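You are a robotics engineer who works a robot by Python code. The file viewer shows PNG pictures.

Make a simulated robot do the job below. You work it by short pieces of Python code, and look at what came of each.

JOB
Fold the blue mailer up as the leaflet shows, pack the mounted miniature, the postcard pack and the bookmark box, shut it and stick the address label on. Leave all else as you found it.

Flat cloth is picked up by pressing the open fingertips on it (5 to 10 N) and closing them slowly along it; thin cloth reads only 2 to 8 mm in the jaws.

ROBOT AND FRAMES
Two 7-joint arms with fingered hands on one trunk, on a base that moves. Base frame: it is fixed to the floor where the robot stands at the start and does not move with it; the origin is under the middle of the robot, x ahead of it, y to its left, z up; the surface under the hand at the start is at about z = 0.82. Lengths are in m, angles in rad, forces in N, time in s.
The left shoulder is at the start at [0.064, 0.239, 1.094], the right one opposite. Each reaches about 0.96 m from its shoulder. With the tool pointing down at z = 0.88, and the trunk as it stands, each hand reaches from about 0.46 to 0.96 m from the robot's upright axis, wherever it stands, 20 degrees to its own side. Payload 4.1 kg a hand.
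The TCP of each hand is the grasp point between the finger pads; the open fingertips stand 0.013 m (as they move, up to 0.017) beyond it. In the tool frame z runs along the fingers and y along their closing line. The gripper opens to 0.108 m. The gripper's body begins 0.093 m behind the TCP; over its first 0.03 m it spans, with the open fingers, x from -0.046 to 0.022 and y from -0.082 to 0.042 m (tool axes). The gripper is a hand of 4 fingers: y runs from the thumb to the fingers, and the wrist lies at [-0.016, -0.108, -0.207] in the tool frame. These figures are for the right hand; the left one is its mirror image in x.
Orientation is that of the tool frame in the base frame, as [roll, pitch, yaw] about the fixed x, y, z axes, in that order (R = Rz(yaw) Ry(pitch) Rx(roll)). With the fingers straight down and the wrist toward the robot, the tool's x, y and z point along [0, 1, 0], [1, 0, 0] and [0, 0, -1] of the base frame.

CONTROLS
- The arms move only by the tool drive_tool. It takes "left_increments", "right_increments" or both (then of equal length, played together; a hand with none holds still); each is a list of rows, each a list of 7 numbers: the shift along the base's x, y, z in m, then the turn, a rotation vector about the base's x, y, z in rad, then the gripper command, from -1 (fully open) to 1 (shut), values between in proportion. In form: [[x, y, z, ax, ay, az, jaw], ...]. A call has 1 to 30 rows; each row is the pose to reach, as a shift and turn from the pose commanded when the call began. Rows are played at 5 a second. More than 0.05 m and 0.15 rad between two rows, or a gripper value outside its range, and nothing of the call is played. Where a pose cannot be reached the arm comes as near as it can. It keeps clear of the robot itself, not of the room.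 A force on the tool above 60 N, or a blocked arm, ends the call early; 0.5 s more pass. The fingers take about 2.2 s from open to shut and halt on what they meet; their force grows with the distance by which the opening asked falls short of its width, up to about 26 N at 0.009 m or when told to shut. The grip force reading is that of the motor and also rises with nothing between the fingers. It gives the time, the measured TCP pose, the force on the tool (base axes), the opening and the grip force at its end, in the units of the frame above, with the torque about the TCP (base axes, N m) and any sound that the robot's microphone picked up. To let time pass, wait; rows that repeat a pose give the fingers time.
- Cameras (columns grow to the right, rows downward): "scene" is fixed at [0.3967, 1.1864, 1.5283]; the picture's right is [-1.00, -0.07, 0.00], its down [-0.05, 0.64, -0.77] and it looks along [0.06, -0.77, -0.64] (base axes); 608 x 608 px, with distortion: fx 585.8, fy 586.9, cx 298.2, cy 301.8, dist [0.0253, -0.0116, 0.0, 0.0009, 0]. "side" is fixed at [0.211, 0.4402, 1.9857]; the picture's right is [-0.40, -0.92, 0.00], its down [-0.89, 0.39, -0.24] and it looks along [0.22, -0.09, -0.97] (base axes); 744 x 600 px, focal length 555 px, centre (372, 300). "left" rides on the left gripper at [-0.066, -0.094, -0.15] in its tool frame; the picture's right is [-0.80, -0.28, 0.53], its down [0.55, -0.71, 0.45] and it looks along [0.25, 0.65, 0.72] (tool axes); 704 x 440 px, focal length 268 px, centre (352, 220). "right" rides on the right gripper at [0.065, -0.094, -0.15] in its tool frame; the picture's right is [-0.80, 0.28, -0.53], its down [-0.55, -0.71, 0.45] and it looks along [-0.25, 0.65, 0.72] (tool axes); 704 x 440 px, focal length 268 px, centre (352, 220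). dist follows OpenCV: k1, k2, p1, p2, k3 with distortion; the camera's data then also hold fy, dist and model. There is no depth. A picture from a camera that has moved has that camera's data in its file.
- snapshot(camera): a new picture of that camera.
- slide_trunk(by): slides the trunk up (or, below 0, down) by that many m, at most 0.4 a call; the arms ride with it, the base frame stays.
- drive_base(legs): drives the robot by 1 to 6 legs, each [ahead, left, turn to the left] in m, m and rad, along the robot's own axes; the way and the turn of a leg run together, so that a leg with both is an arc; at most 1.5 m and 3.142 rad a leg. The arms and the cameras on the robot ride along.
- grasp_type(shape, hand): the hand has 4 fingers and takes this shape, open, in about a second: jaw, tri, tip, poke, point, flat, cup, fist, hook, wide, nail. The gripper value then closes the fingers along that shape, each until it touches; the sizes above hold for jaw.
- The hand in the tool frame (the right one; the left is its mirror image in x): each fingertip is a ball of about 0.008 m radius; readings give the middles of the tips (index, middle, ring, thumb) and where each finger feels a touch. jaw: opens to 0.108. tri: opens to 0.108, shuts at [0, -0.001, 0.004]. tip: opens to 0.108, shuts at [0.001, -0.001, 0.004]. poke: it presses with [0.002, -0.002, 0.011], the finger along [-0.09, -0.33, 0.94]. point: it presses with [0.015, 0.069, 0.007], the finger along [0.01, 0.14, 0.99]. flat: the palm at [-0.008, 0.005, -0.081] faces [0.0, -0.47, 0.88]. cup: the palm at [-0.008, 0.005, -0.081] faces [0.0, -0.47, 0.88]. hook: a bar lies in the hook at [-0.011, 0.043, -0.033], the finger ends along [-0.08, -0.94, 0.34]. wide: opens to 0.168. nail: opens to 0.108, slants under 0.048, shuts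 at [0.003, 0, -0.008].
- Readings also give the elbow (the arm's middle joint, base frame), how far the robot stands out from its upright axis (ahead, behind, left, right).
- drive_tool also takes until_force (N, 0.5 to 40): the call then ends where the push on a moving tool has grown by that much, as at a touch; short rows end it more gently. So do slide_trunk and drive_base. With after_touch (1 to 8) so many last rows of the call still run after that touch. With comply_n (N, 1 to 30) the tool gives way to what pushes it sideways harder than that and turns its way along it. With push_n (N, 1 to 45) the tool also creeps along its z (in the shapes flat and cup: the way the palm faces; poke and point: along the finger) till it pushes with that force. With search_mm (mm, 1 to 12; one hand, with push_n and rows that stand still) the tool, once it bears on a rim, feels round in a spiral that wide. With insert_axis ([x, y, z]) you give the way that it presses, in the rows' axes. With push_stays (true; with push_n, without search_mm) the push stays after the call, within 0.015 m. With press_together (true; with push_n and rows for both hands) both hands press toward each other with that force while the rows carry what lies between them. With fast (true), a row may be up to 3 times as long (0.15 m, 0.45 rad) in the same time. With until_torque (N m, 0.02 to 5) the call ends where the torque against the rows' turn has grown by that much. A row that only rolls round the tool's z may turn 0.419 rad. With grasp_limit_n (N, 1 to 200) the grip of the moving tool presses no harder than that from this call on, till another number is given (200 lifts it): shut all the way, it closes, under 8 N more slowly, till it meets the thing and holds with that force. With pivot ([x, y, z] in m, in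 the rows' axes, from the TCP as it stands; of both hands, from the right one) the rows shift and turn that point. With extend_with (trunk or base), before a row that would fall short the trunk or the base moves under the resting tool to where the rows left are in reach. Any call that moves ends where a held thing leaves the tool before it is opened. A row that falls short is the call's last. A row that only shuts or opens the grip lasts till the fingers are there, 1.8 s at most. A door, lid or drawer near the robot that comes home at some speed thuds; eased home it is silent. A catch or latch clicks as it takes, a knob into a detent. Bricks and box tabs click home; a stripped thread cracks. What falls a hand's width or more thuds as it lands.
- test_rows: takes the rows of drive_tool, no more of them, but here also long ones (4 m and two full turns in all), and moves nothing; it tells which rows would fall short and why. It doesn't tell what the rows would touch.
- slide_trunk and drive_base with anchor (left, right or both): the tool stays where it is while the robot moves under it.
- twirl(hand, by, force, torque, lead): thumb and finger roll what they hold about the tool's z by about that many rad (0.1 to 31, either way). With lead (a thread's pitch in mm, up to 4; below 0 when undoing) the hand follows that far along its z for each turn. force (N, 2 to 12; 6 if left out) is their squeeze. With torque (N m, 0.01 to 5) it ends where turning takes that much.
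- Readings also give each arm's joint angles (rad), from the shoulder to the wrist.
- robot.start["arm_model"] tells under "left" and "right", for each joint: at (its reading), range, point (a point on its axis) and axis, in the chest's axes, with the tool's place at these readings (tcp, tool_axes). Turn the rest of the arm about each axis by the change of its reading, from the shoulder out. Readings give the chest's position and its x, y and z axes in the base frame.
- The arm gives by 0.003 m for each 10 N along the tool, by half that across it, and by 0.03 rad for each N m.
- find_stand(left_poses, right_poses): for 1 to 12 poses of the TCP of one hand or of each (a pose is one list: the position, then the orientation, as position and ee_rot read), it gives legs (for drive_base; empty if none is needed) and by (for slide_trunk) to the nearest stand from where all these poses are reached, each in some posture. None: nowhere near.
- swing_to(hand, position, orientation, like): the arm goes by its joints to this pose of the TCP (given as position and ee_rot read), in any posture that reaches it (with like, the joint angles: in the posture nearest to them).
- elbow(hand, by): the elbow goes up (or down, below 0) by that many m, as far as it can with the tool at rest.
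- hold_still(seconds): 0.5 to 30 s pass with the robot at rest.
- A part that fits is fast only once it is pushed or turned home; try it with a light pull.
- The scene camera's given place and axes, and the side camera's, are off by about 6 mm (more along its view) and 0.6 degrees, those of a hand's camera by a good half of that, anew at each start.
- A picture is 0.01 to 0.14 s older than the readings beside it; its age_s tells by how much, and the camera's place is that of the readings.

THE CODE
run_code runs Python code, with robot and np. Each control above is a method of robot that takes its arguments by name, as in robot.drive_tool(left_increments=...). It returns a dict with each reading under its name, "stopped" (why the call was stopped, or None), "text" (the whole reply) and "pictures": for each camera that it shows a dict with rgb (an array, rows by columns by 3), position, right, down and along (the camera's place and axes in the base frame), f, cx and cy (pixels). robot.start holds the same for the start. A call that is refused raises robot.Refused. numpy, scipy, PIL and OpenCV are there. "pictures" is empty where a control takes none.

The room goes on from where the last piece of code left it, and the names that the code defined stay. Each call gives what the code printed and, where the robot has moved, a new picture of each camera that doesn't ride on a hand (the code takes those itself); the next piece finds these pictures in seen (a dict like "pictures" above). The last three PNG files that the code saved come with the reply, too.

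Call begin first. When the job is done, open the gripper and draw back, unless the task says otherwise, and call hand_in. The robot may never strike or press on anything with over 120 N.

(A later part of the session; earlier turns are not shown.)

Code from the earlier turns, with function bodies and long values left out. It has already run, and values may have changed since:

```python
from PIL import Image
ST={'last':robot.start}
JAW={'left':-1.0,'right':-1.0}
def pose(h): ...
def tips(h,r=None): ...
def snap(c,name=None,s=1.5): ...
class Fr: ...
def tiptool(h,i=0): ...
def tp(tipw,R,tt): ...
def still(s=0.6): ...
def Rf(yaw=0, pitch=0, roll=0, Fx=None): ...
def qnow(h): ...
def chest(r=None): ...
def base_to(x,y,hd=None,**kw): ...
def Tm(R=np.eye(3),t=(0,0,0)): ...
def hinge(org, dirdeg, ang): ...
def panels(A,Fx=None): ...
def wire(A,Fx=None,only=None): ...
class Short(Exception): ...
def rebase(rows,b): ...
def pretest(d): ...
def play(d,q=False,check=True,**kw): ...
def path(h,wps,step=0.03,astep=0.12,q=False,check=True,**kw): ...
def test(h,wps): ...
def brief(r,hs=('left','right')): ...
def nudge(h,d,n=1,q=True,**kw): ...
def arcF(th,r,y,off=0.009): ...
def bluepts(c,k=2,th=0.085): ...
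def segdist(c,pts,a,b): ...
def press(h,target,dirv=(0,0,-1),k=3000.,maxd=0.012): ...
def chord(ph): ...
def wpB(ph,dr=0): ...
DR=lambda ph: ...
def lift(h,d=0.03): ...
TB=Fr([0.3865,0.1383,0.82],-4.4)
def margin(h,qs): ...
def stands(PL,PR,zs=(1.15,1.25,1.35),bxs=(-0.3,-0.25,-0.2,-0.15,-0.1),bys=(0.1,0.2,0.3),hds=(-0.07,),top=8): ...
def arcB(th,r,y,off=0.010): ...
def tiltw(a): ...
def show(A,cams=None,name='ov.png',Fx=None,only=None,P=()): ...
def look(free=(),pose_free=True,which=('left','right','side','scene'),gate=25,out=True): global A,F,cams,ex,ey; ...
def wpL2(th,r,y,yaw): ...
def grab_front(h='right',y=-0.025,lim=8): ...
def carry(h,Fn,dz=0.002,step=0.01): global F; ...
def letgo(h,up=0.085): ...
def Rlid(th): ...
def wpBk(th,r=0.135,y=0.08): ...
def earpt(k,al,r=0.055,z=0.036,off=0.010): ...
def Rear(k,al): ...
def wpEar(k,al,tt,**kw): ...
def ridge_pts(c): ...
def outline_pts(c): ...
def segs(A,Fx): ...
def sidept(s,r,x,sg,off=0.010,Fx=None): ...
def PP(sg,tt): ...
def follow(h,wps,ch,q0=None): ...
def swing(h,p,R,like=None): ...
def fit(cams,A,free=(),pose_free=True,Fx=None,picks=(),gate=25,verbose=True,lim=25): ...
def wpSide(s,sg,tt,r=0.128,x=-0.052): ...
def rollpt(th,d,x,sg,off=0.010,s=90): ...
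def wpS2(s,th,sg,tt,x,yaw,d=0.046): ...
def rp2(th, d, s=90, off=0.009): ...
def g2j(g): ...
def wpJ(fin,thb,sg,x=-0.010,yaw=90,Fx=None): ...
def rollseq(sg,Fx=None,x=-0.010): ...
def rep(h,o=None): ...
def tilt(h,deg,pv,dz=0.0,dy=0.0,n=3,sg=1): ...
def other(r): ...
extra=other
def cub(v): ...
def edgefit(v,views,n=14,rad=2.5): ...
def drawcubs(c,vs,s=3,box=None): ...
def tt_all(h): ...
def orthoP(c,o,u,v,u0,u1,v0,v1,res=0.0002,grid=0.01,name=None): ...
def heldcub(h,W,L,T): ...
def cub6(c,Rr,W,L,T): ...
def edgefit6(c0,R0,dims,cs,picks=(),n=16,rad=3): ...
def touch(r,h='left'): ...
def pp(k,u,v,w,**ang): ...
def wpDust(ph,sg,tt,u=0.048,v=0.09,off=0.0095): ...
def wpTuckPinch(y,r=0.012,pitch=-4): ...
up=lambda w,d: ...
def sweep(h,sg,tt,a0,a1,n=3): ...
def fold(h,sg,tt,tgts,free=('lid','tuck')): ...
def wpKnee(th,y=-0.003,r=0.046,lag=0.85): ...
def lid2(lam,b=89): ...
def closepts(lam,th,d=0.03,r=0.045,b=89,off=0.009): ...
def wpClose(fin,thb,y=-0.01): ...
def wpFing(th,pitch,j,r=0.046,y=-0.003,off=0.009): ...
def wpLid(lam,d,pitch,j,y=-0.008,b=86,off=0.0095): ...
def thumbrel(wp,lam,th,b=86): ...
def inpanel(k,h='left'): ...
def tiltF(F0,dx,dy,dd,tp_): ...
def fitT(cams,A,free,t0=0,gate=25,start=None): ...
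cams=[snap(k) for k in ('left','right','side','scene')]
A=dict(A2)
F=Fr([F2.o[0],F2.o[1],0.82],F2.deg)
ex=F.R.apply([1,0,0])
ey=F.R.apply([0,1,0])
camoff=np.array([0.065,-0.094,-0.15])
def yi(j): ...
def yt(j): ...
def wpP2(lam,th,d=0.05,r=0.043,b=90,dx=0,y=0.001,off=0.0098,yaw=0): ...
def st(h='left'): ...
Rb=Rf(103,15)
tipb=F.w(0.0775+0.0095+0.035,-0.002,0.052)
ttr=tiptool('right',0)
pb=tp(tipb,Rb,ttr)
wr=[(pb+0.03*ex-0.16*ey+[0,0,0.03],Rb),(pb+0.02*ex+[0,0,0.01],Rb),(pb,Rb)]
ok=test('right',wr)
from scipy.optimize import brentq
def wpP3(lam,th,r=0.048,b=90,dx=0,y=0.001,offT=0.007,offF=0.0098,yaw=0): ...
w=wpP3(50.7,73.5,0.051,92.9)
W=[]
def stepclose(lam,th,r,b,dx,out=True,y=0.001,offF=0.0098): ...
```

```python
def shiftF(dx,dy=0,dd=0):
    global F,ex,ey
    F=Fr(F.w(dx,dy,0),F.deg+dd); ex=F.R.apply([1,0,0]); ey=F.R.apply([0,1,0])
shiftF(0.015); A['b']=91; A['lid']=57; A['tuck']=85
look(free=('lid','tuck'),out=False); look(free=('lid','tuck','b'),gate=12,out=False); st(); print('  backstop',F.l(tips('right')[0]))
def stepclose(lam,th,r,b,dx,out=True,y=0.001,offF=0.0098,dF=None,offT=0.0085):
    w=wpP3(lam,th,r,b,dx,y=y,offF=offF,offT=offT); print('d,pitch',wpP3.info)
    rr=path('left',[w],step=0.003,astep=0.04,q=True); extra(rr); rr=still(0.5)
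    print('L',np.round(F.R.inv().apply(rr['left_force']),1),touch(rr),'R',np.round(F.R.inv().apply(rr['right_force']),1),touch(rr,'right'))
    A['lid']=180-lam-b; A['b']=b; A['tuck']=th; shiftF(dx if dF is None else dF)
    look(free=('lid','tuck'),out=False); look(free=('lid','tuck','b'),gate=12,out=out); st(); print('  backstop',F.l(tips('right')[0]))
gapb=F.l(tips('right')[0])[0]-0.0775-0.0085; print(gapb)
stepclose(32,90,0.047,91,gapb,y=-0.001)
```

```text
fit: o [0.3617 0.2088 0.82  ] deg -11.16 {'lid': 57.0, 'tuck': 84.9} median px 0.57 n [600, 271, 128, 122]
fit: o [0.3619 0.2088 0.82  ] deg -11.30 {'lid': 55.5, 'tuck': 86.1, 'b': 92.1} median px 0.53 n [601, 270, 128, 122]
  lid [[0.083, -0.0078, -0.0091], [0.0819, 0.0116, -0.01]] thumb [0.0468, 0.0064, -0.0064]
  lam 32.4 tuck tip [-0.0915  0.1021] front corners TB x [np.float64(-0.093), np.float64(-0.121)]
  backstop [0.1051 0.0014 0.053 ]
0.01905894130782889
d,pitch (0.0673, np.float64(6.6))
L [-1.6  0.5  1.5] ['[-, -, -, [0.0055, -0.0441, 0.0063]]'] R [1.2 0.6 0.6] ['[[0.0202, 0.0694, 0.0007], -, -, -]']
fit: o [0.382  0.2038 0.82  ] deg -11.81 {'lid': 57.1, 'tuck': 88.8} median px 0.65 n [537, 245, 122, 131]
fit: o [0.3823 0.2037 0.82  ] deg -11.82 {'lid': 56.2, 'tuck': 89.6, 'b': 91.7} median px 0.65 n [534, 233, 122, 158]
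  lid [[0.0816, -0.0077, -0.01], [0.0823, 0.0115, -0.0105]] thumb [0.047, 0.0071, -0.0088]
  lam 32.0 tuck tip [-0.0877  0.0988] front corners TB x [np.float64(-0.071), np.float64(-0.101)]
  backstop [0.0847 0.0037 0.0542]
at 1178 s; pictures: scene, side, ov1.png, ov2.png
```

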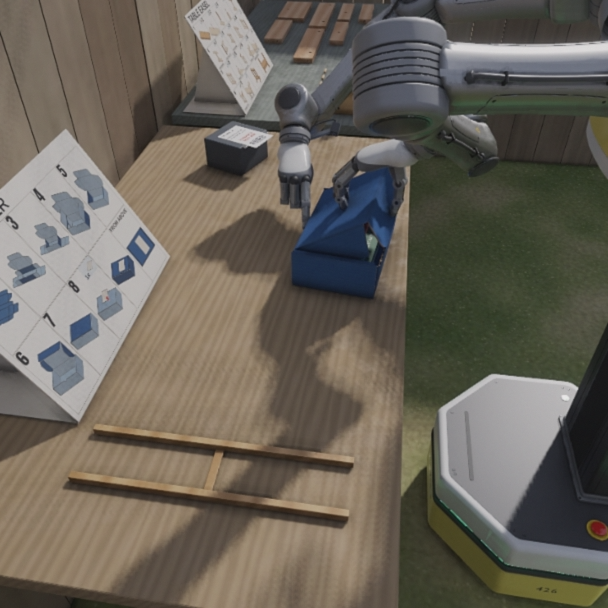

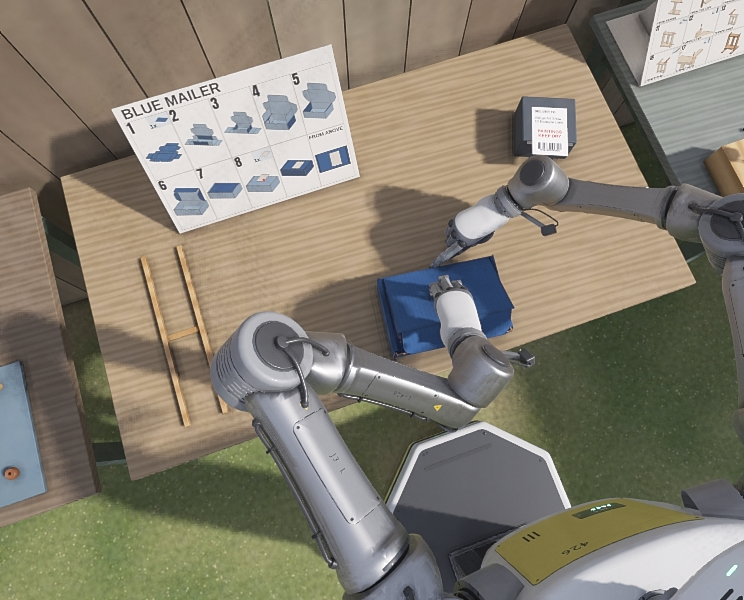

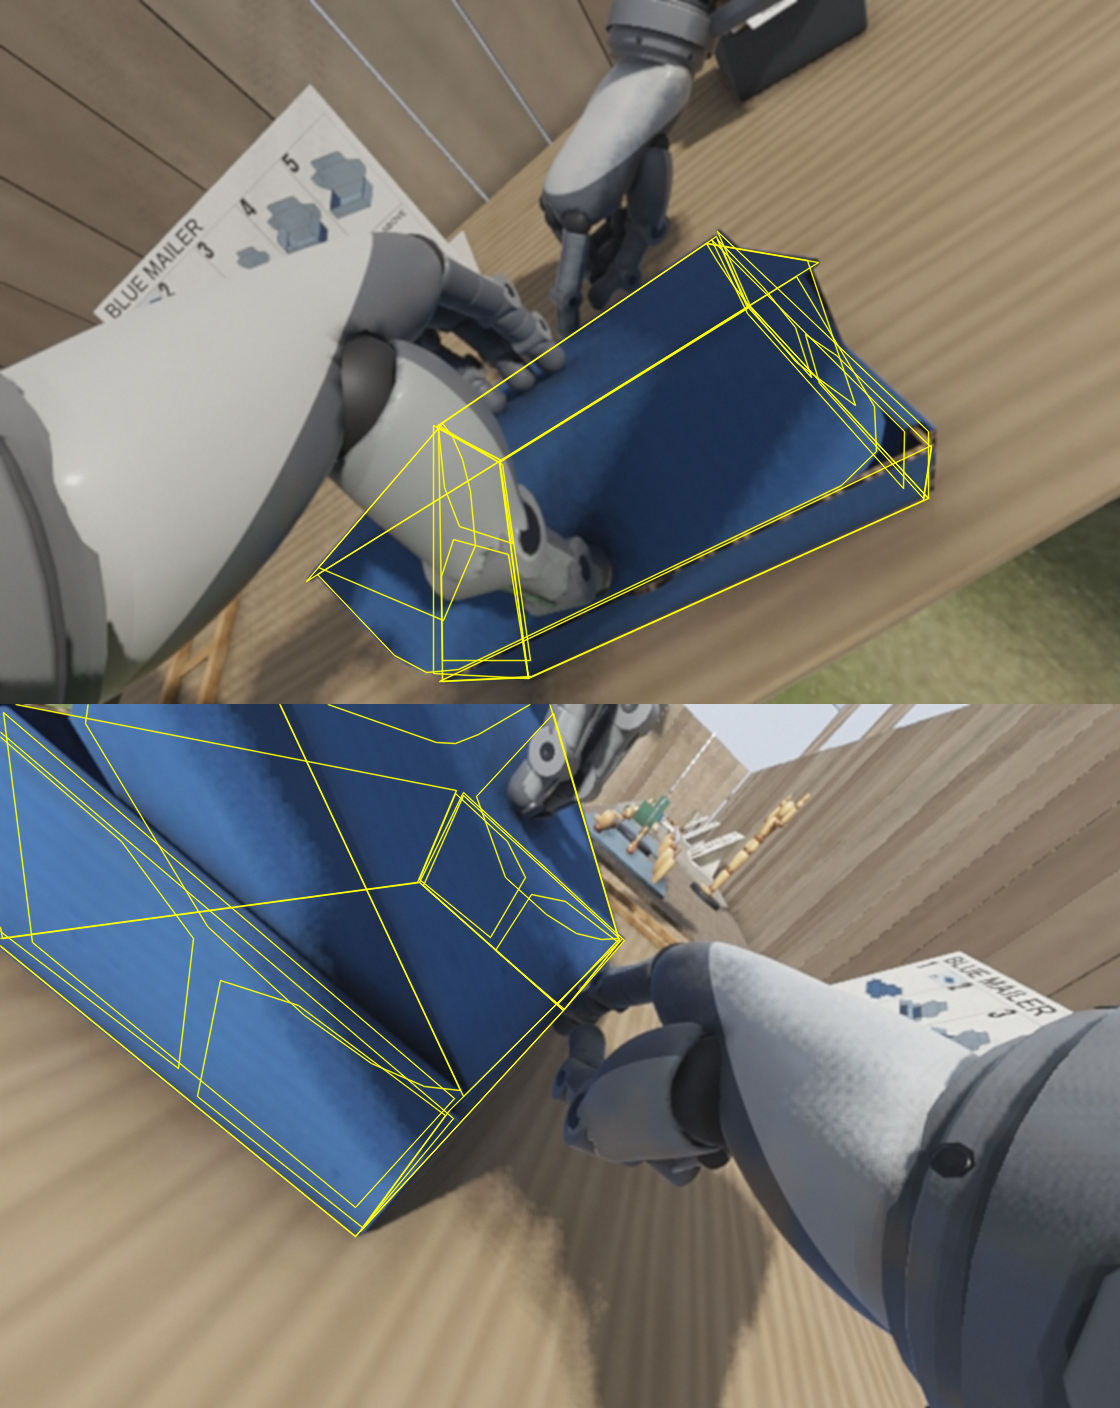

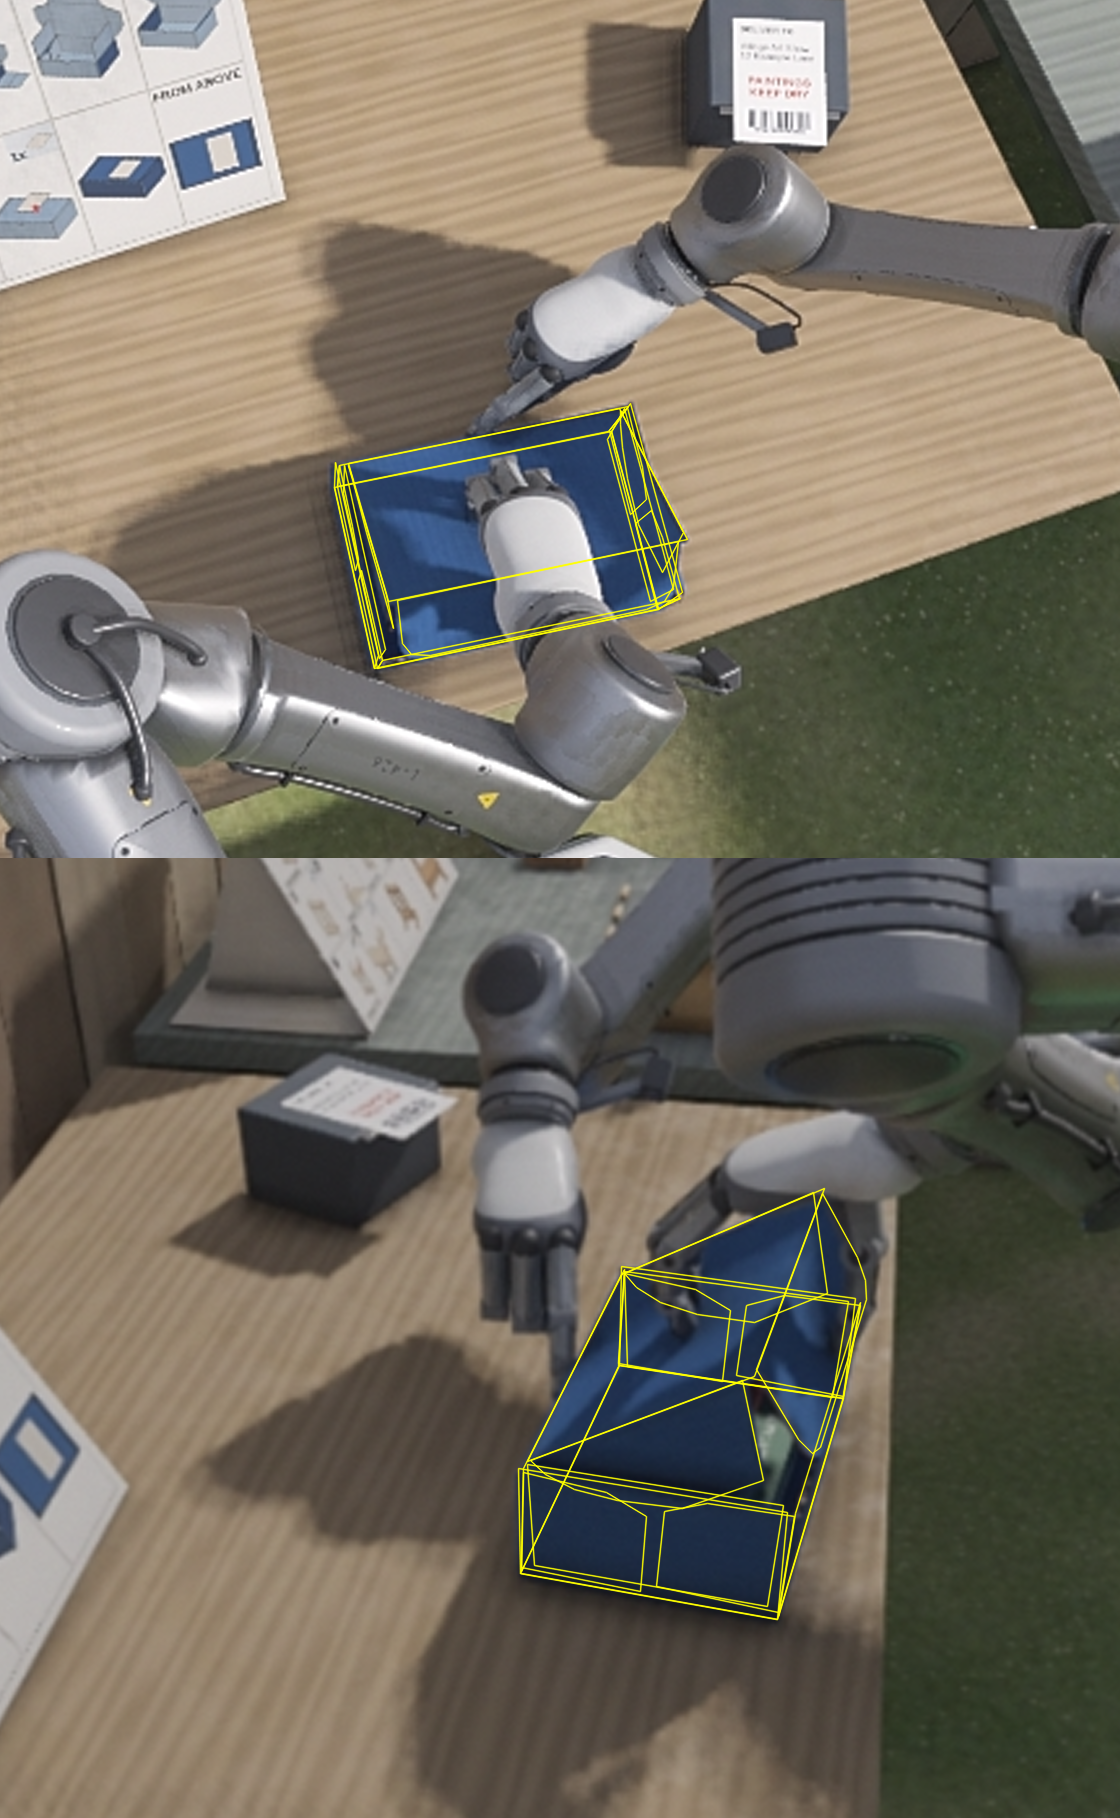

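```python
stepclose(29.5,103,0.046,91.7,0.0005,y=-0.001,dF=0)
c=cams[0]; Image.fromarray(c['rgb']).crop((330,200,640,440)).resize((1085,840),Image.LANCZOS).save('c.png')
```

```text
d,pitch (0.0791, np.float64(8.4))
L [-3.4  0.8  2.6] ['[-, -, -, [0.0064, -0.0438, 0.006]]'] R [ 3.  -0.8  0.6] ['[[0.021, 0.0703, 0.0007], -, -, -]']
fit: o [0.3831 0.2012 0.82  ] deg -11.06 {'lid': 60.1, 'tuck': 98.6} median px 0.98 n [638, 300, 101, 176]
fit: o [0.3826 0.2014 0.82  ] deg -11.41 {'lid': 60.4, 'tuck': 96.2, 'b': 91.5} median px 1.01 n [642, 300, 104, 172]
  lid [[0.0703, -0.0118, -0.0104], [0.0704, 0.0077, -0.0103]] thumb [0.0461, 0.004, -0.0041]
  lam 28.1 tuck tip [-0.0815  0.0842] front corners TB x [np.float64(-0.071), np.float64(-0.1)]
  backstop [0.0846 0.0056 0.0551]
at 1180 s; pictures: scene, side, ov1.png, ov2.png, c.png
```

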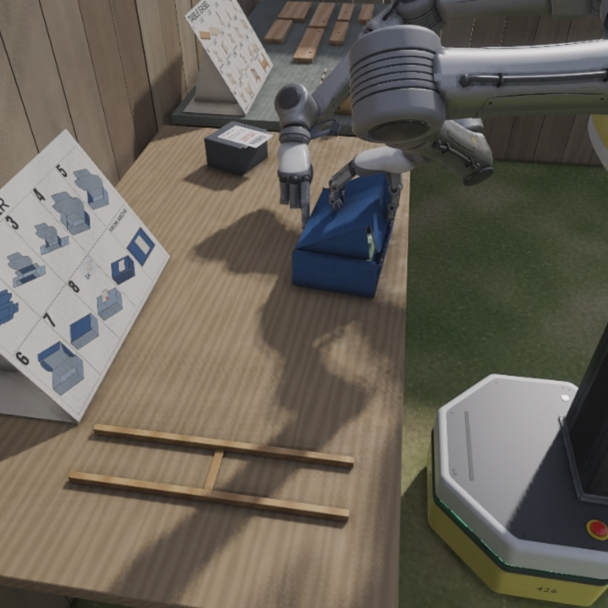

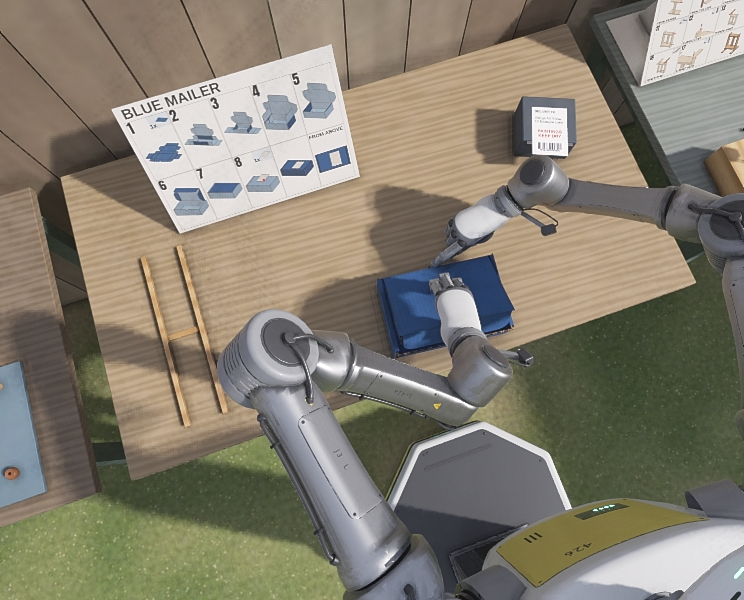

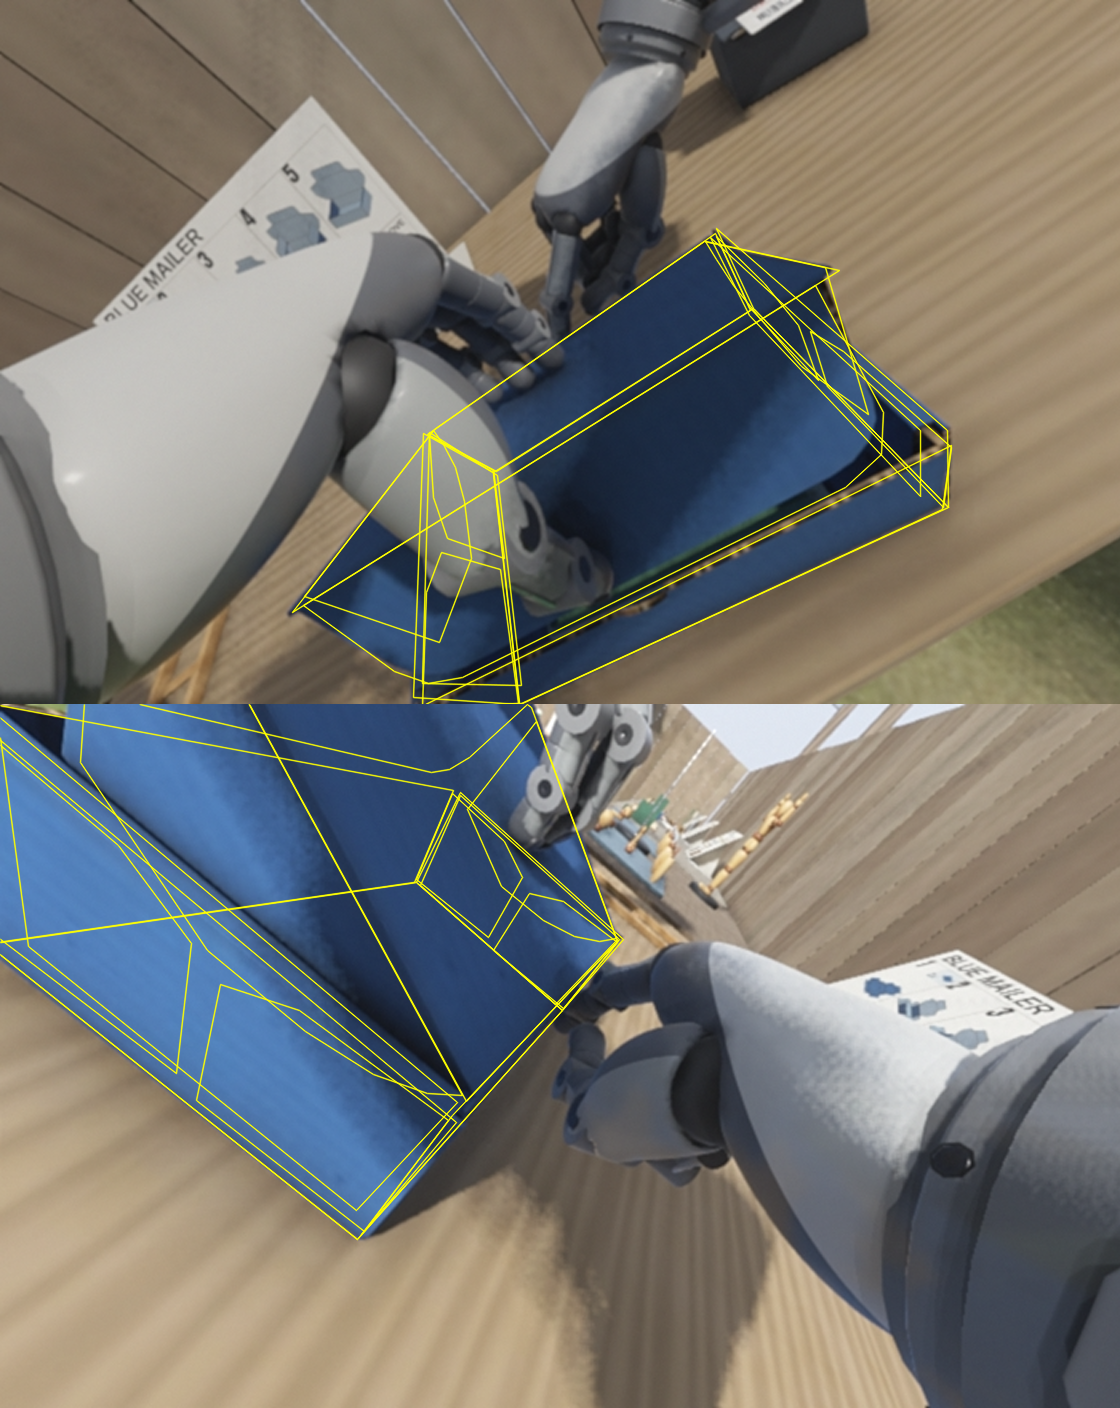

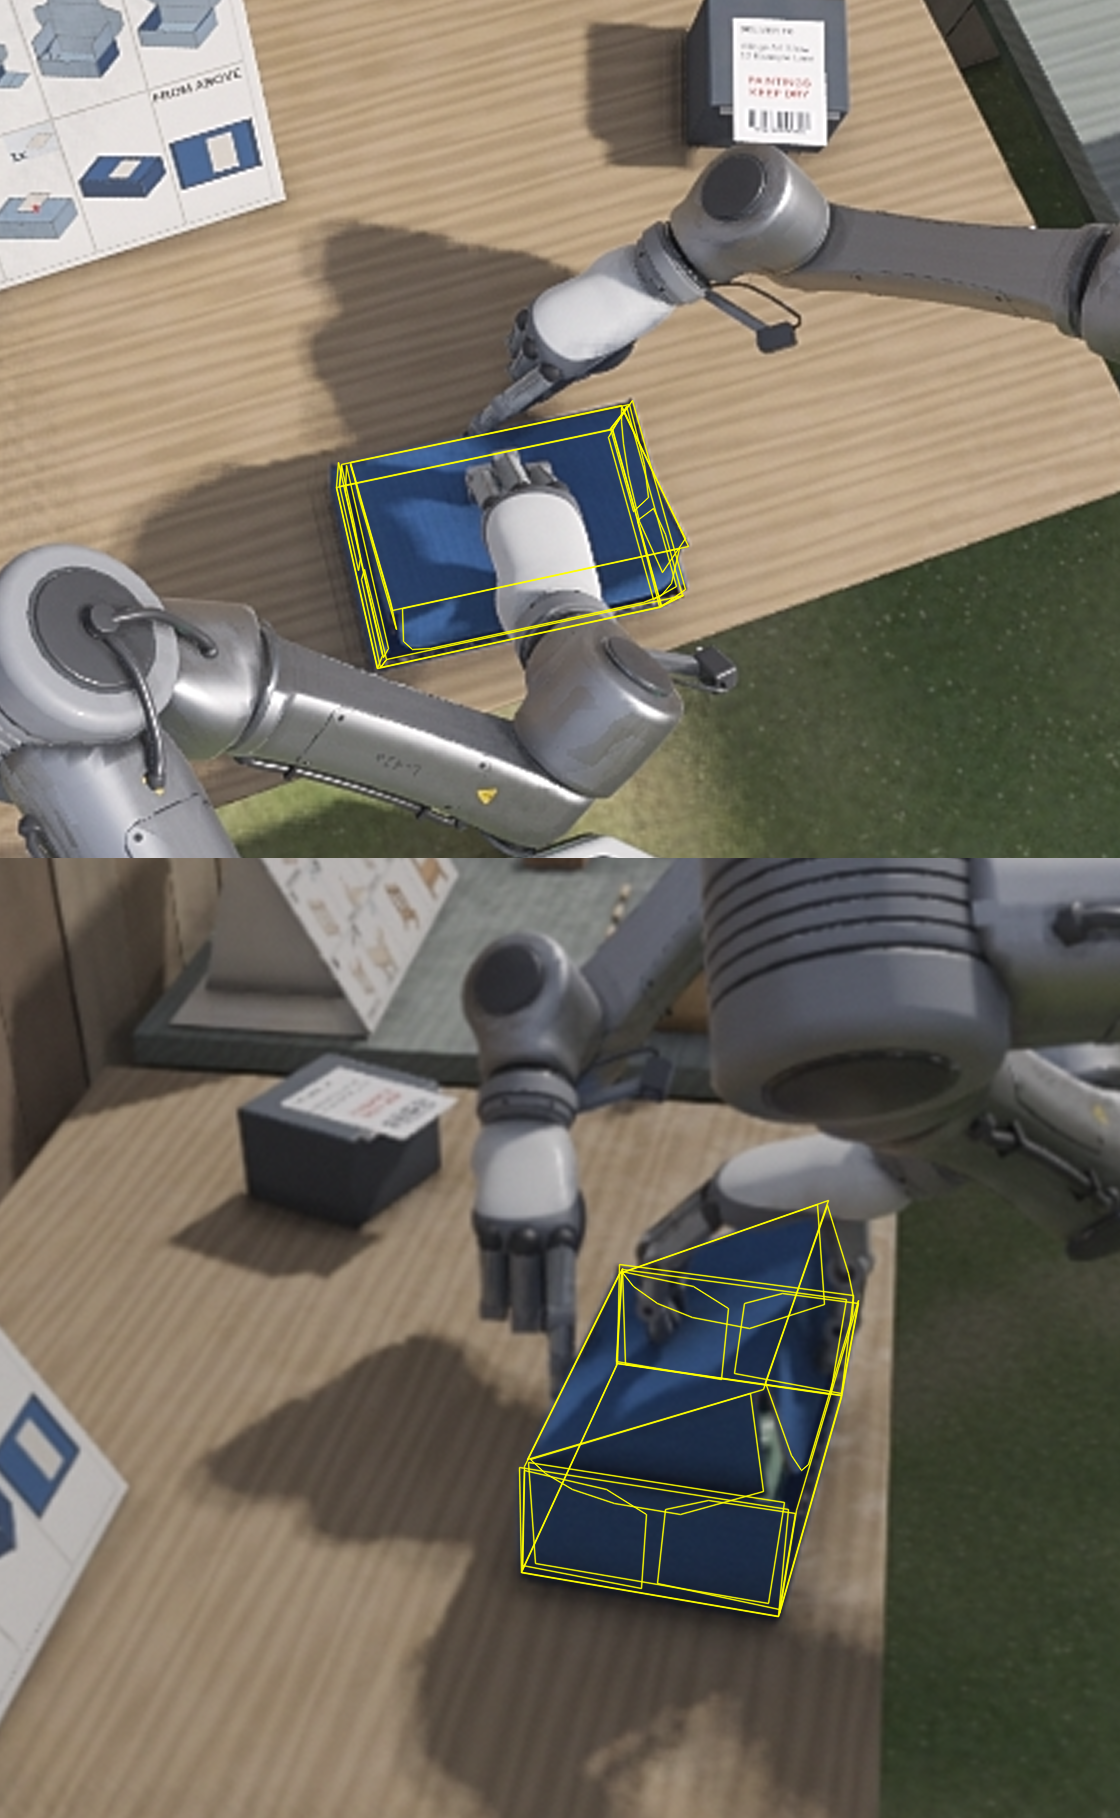

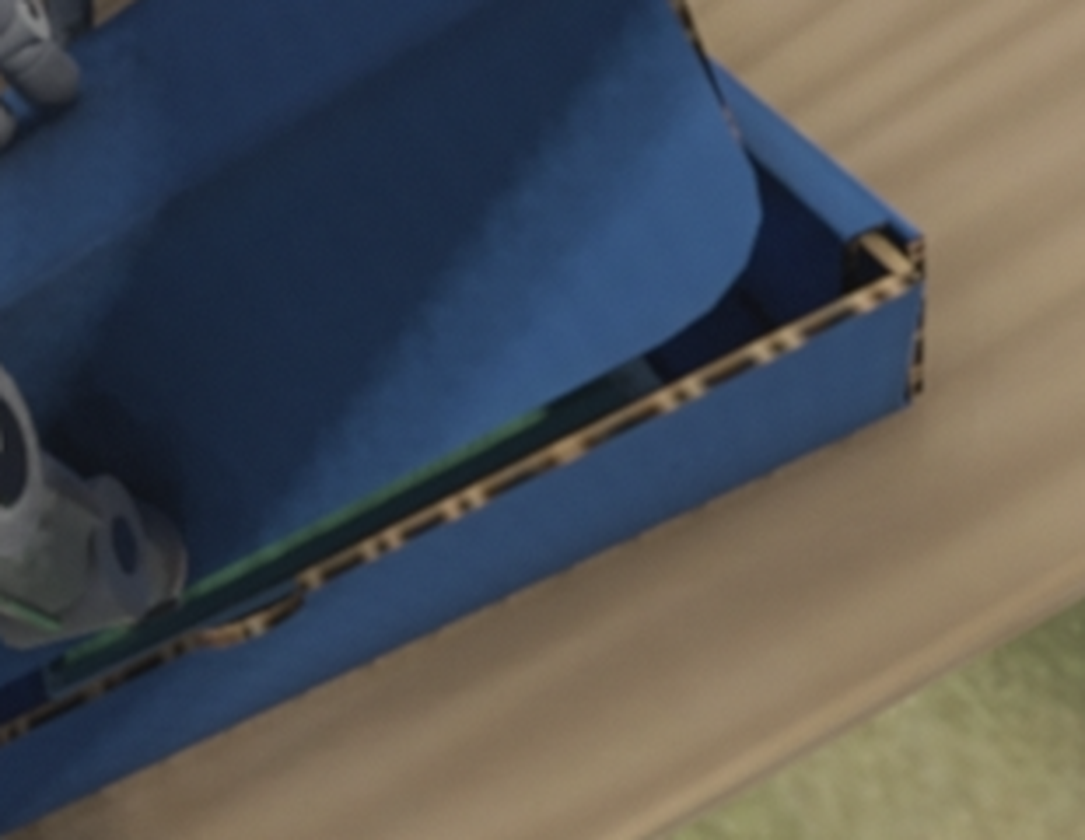

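```python
A['lid']=180-29.5-91.5; A['tuck']=103; A['b']=91.5
for a in ((25.5,103,0.046,91.5,0.0005),(22,102,0.0455,91.5,0.0005)):
    w=wpP3(*a,y=-0.003,offT=0.0085); print(wpP3.info)
    rr=path('left',[w],step=0.003,astep=0.04,q=True); extra(rr); rr=still(0.5)
    print('L',np.round(F.R.inv().apply(rr['left_force']),1),touch(rr),'R',np.round(F.R.inv().apply(rr['right_force']),1),touch(rr,'right'))
    if np.linalg.norm(rr['left_force'])>9: break
A['lid']=180-a[0]-91.5; A['tuck']=a[1]
cams=[snap(k) for k in ('left','right','side','scene')]; show(A,cams[:2],'ov1.png'); st()
c=cams[0]; Image.fromarray(c['rgb']).crop((300,200,640,440)).resize((1190,840),Image.LANCZOS).save('c.png')
```

```text
(0.0805, np.float64(10.9))
L [-3.9  1.5  1.5] ['[-, -, -, [0.0055, -0.0414, 0.0052]]'] R [ 4.2 -0.4  1.1] ['[[0.0206, 0.0709, 0.0035], -, -, -]']
(0.0757, np.float64(15.4))
L [-1.5  1.3  1.9] ['[-, -, -, [0.0053, -0.0409, 0.0061]]'] R [3.9 0.3 1.4] ['[[0.0214, 0.0716, 0.0022], -, -, -]']
  lid [[0.0724, -0.0134, -0.0099], [0.0719, 0.0047, -0.0098]] thumb [0.0467, 0.0007, -0.0089]
  lam 22.0 tuck tip [-0.0748  0.066 ] front corners TB x [np.float64(-0.071), np.float64(-0.1)]
at 1183 s; pictures: scene, side, ov1.png, c.png
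```

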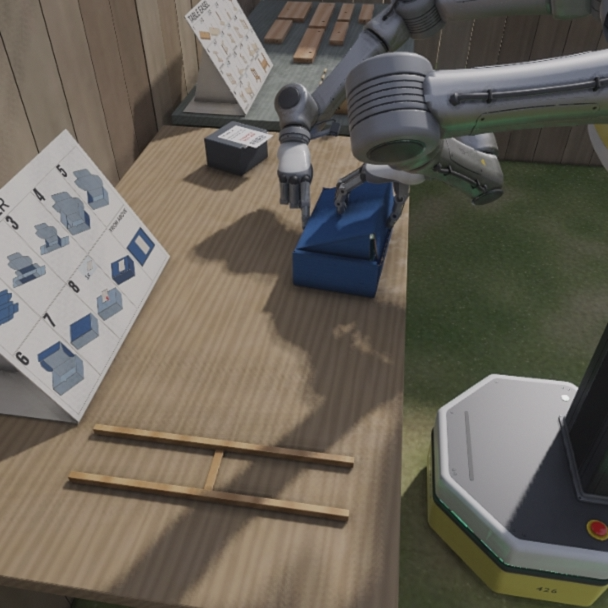

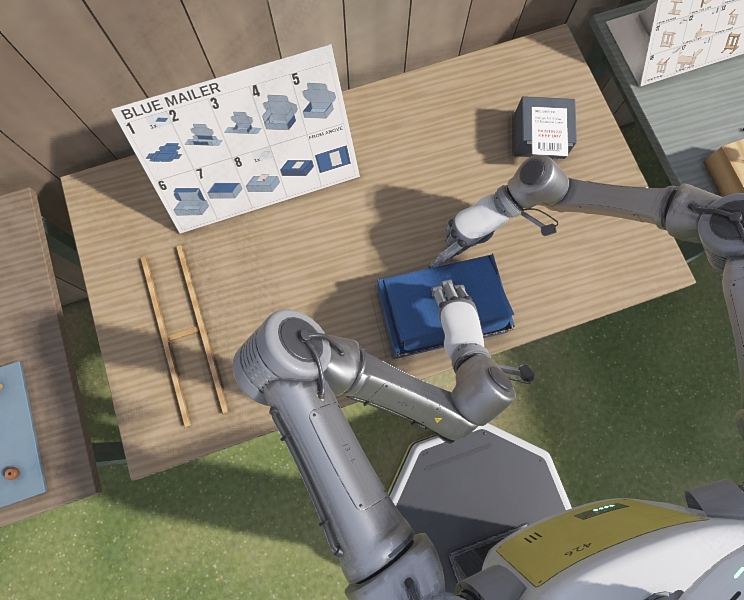

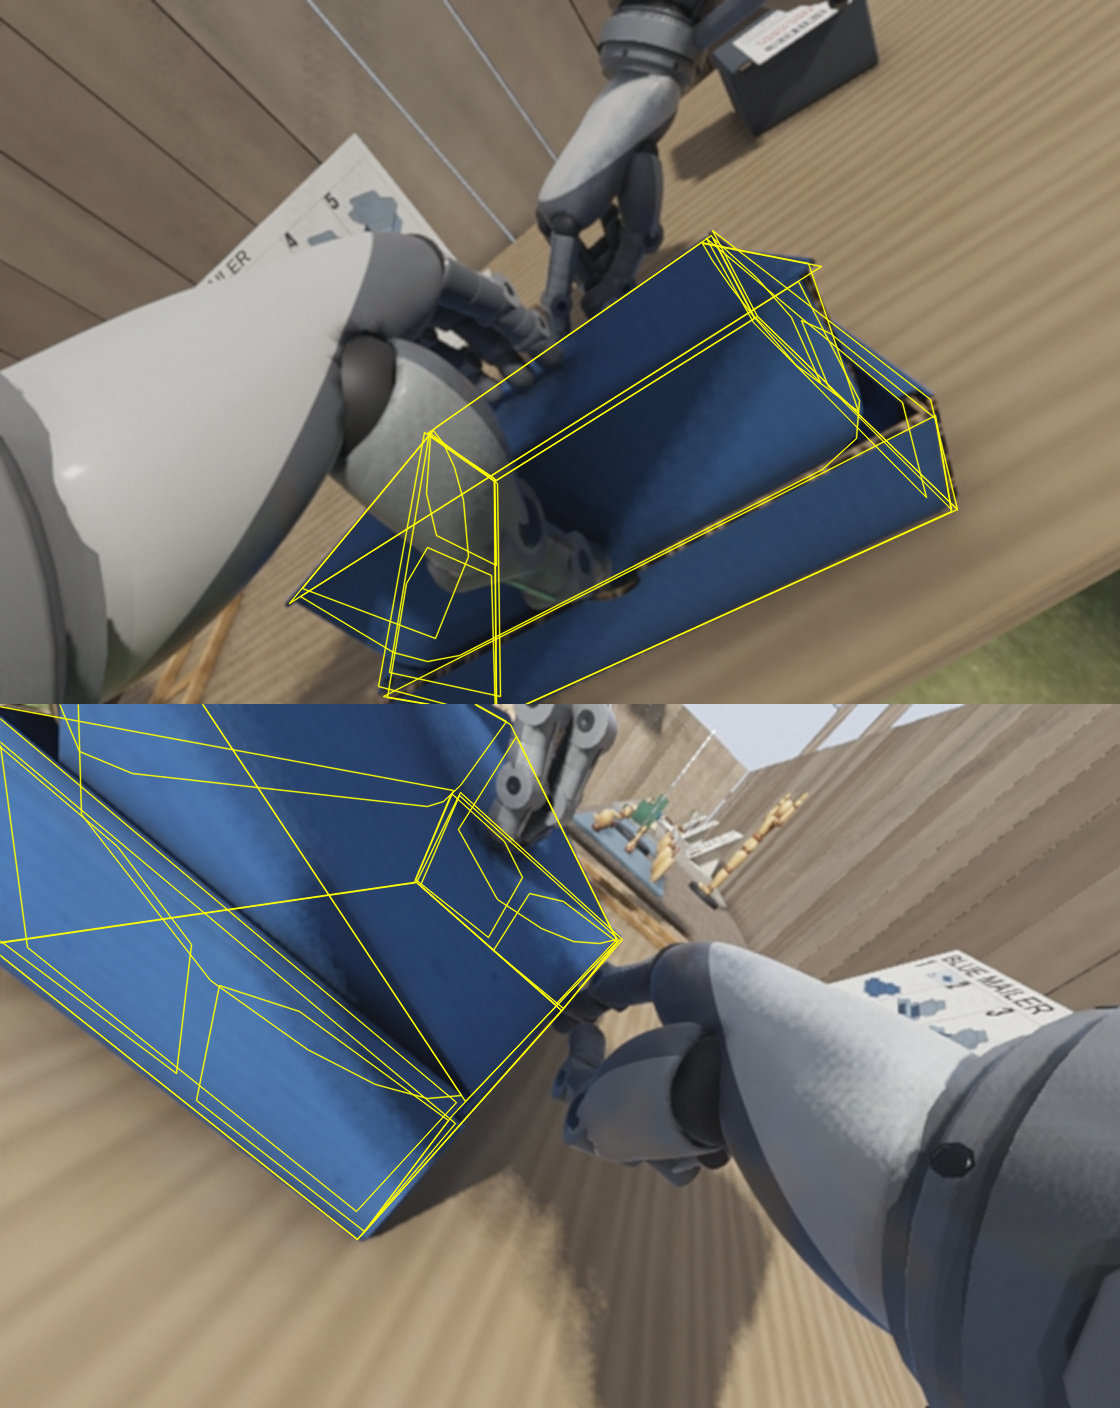

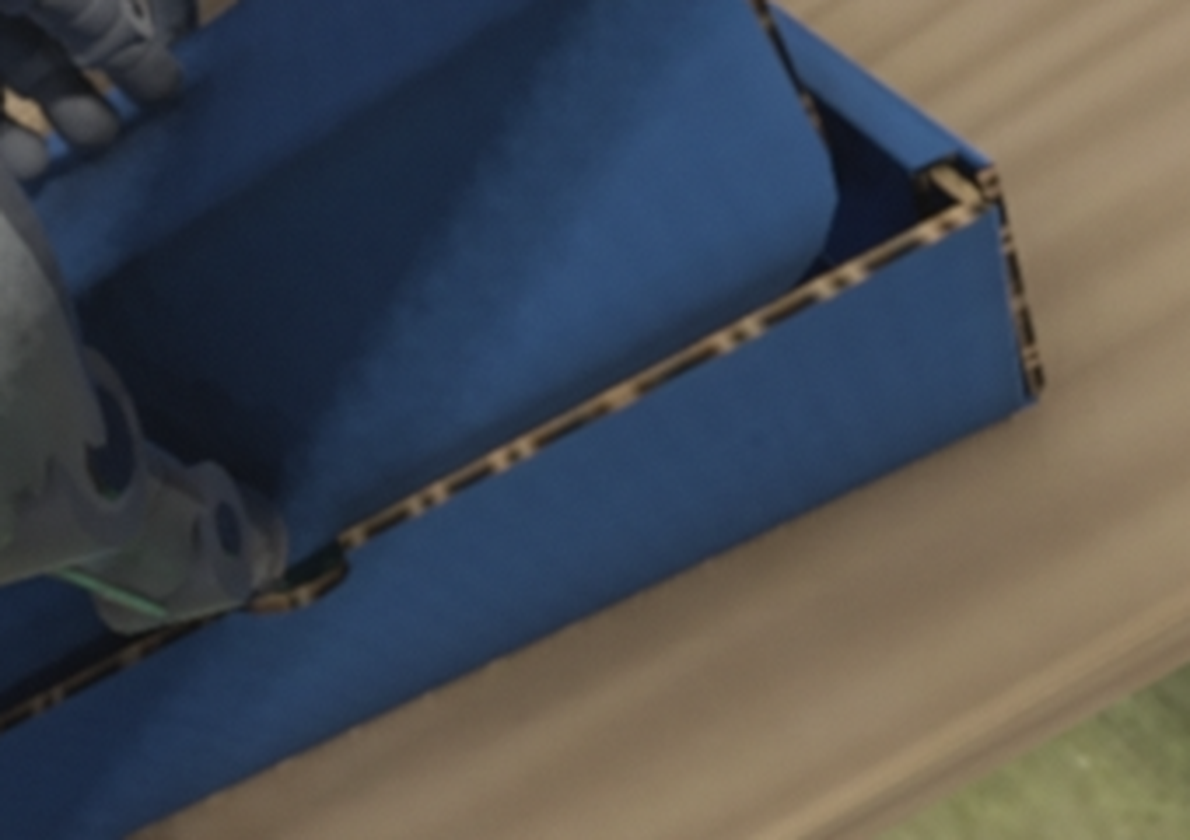

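```python
def wpP4(lam,u=0.072,b=91.5,zt=0.093,y=-0.003,offF=0.0098):
    tf=np.mean([tiptool('left',0),tiptool('left',1)],0)[1:]; tt=tiptool('left',3)[1:]; L=np.linalg.norm(tf-tt)
    H,uu,n=lid2(lam,b); fin=H+u*uu+offF*n
    pit=np.degrees(np.arcsin((fin[1]-zt)/L)+np.arctan2((tf-tt)[1],(tf-tt)[0])); R=Rf(0,pit)
    return (F.w(fin[0],y,fin[1])-R.apply([0,tf[0],tf[1]]),R)
print(F.l(tips('left')[3]))
for lam,zt in ((18,0.089),(13,0.090),(8,0.092),(4,0.094)):
    rr=path('left',[wpP4(lam,zt=zt)],step=0.002,astep=0.03,q=True); extra(rr); rr=still(0.5)
    print(lam,'L',np.round(F.R.inv().apply(rr['left_force']),1),touch(rr),'R',np.round(F.R.inv().apply(rr['right_force']),1))
    if np.linalg.norm(rr['left_force'])>12: break
A['lid']=180-lam-91.5; A['tuck']=88+lam*0.6
cams=[snap(k) for k in ('left','right','side','scene')]; show(A,cams[:2],'ov1.png'); st()
c=cams[0]; Image.fromarray(c['rgb']).crop((280,130,640,440)).resize((1080,930),Image.LANCZOS).save('c.png')
```

```text
[-0.08    0.0007  0.088 ]
18 L [ 0.1 -1.7  4.1] ['[[-0.0088, 0.0436, 0.0108], [0.0095, 0.0473, 0.0132], -, [0.005, -0.0406, 0.0052]]'] R [2.3 0.2 0.6]
13 L [1.  1.4 3.5] ['[-, [0.0091, 0.0469, 0.0126], -, -]'] R [0.8 0.3 0.4]
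8 L [1.2 1.3 2.7] ['[-, [0.011, 0.047, 0.0128], -, -]'] R [ 1.   0.6 -0.2]
4 L [ 0.6 -0.3  2.5] ['[-, [0.0116, 0.0481, 0.0124], -, -]'] R [0.3 0.3 0. ]
  lid [[0.0729, -0.0125, -0.0092], [0.0725, 0.0048, -0.0087]] thumb [-0.006, -0.0007, -0.0175]
  lam 4.0 tuck tip [-0.0779  0.0195] front corners TB x [np.float64(-0.071), np.float64(-0.1)]
at 1190 s; pictures: scene, side, ov1.png, c.png
```

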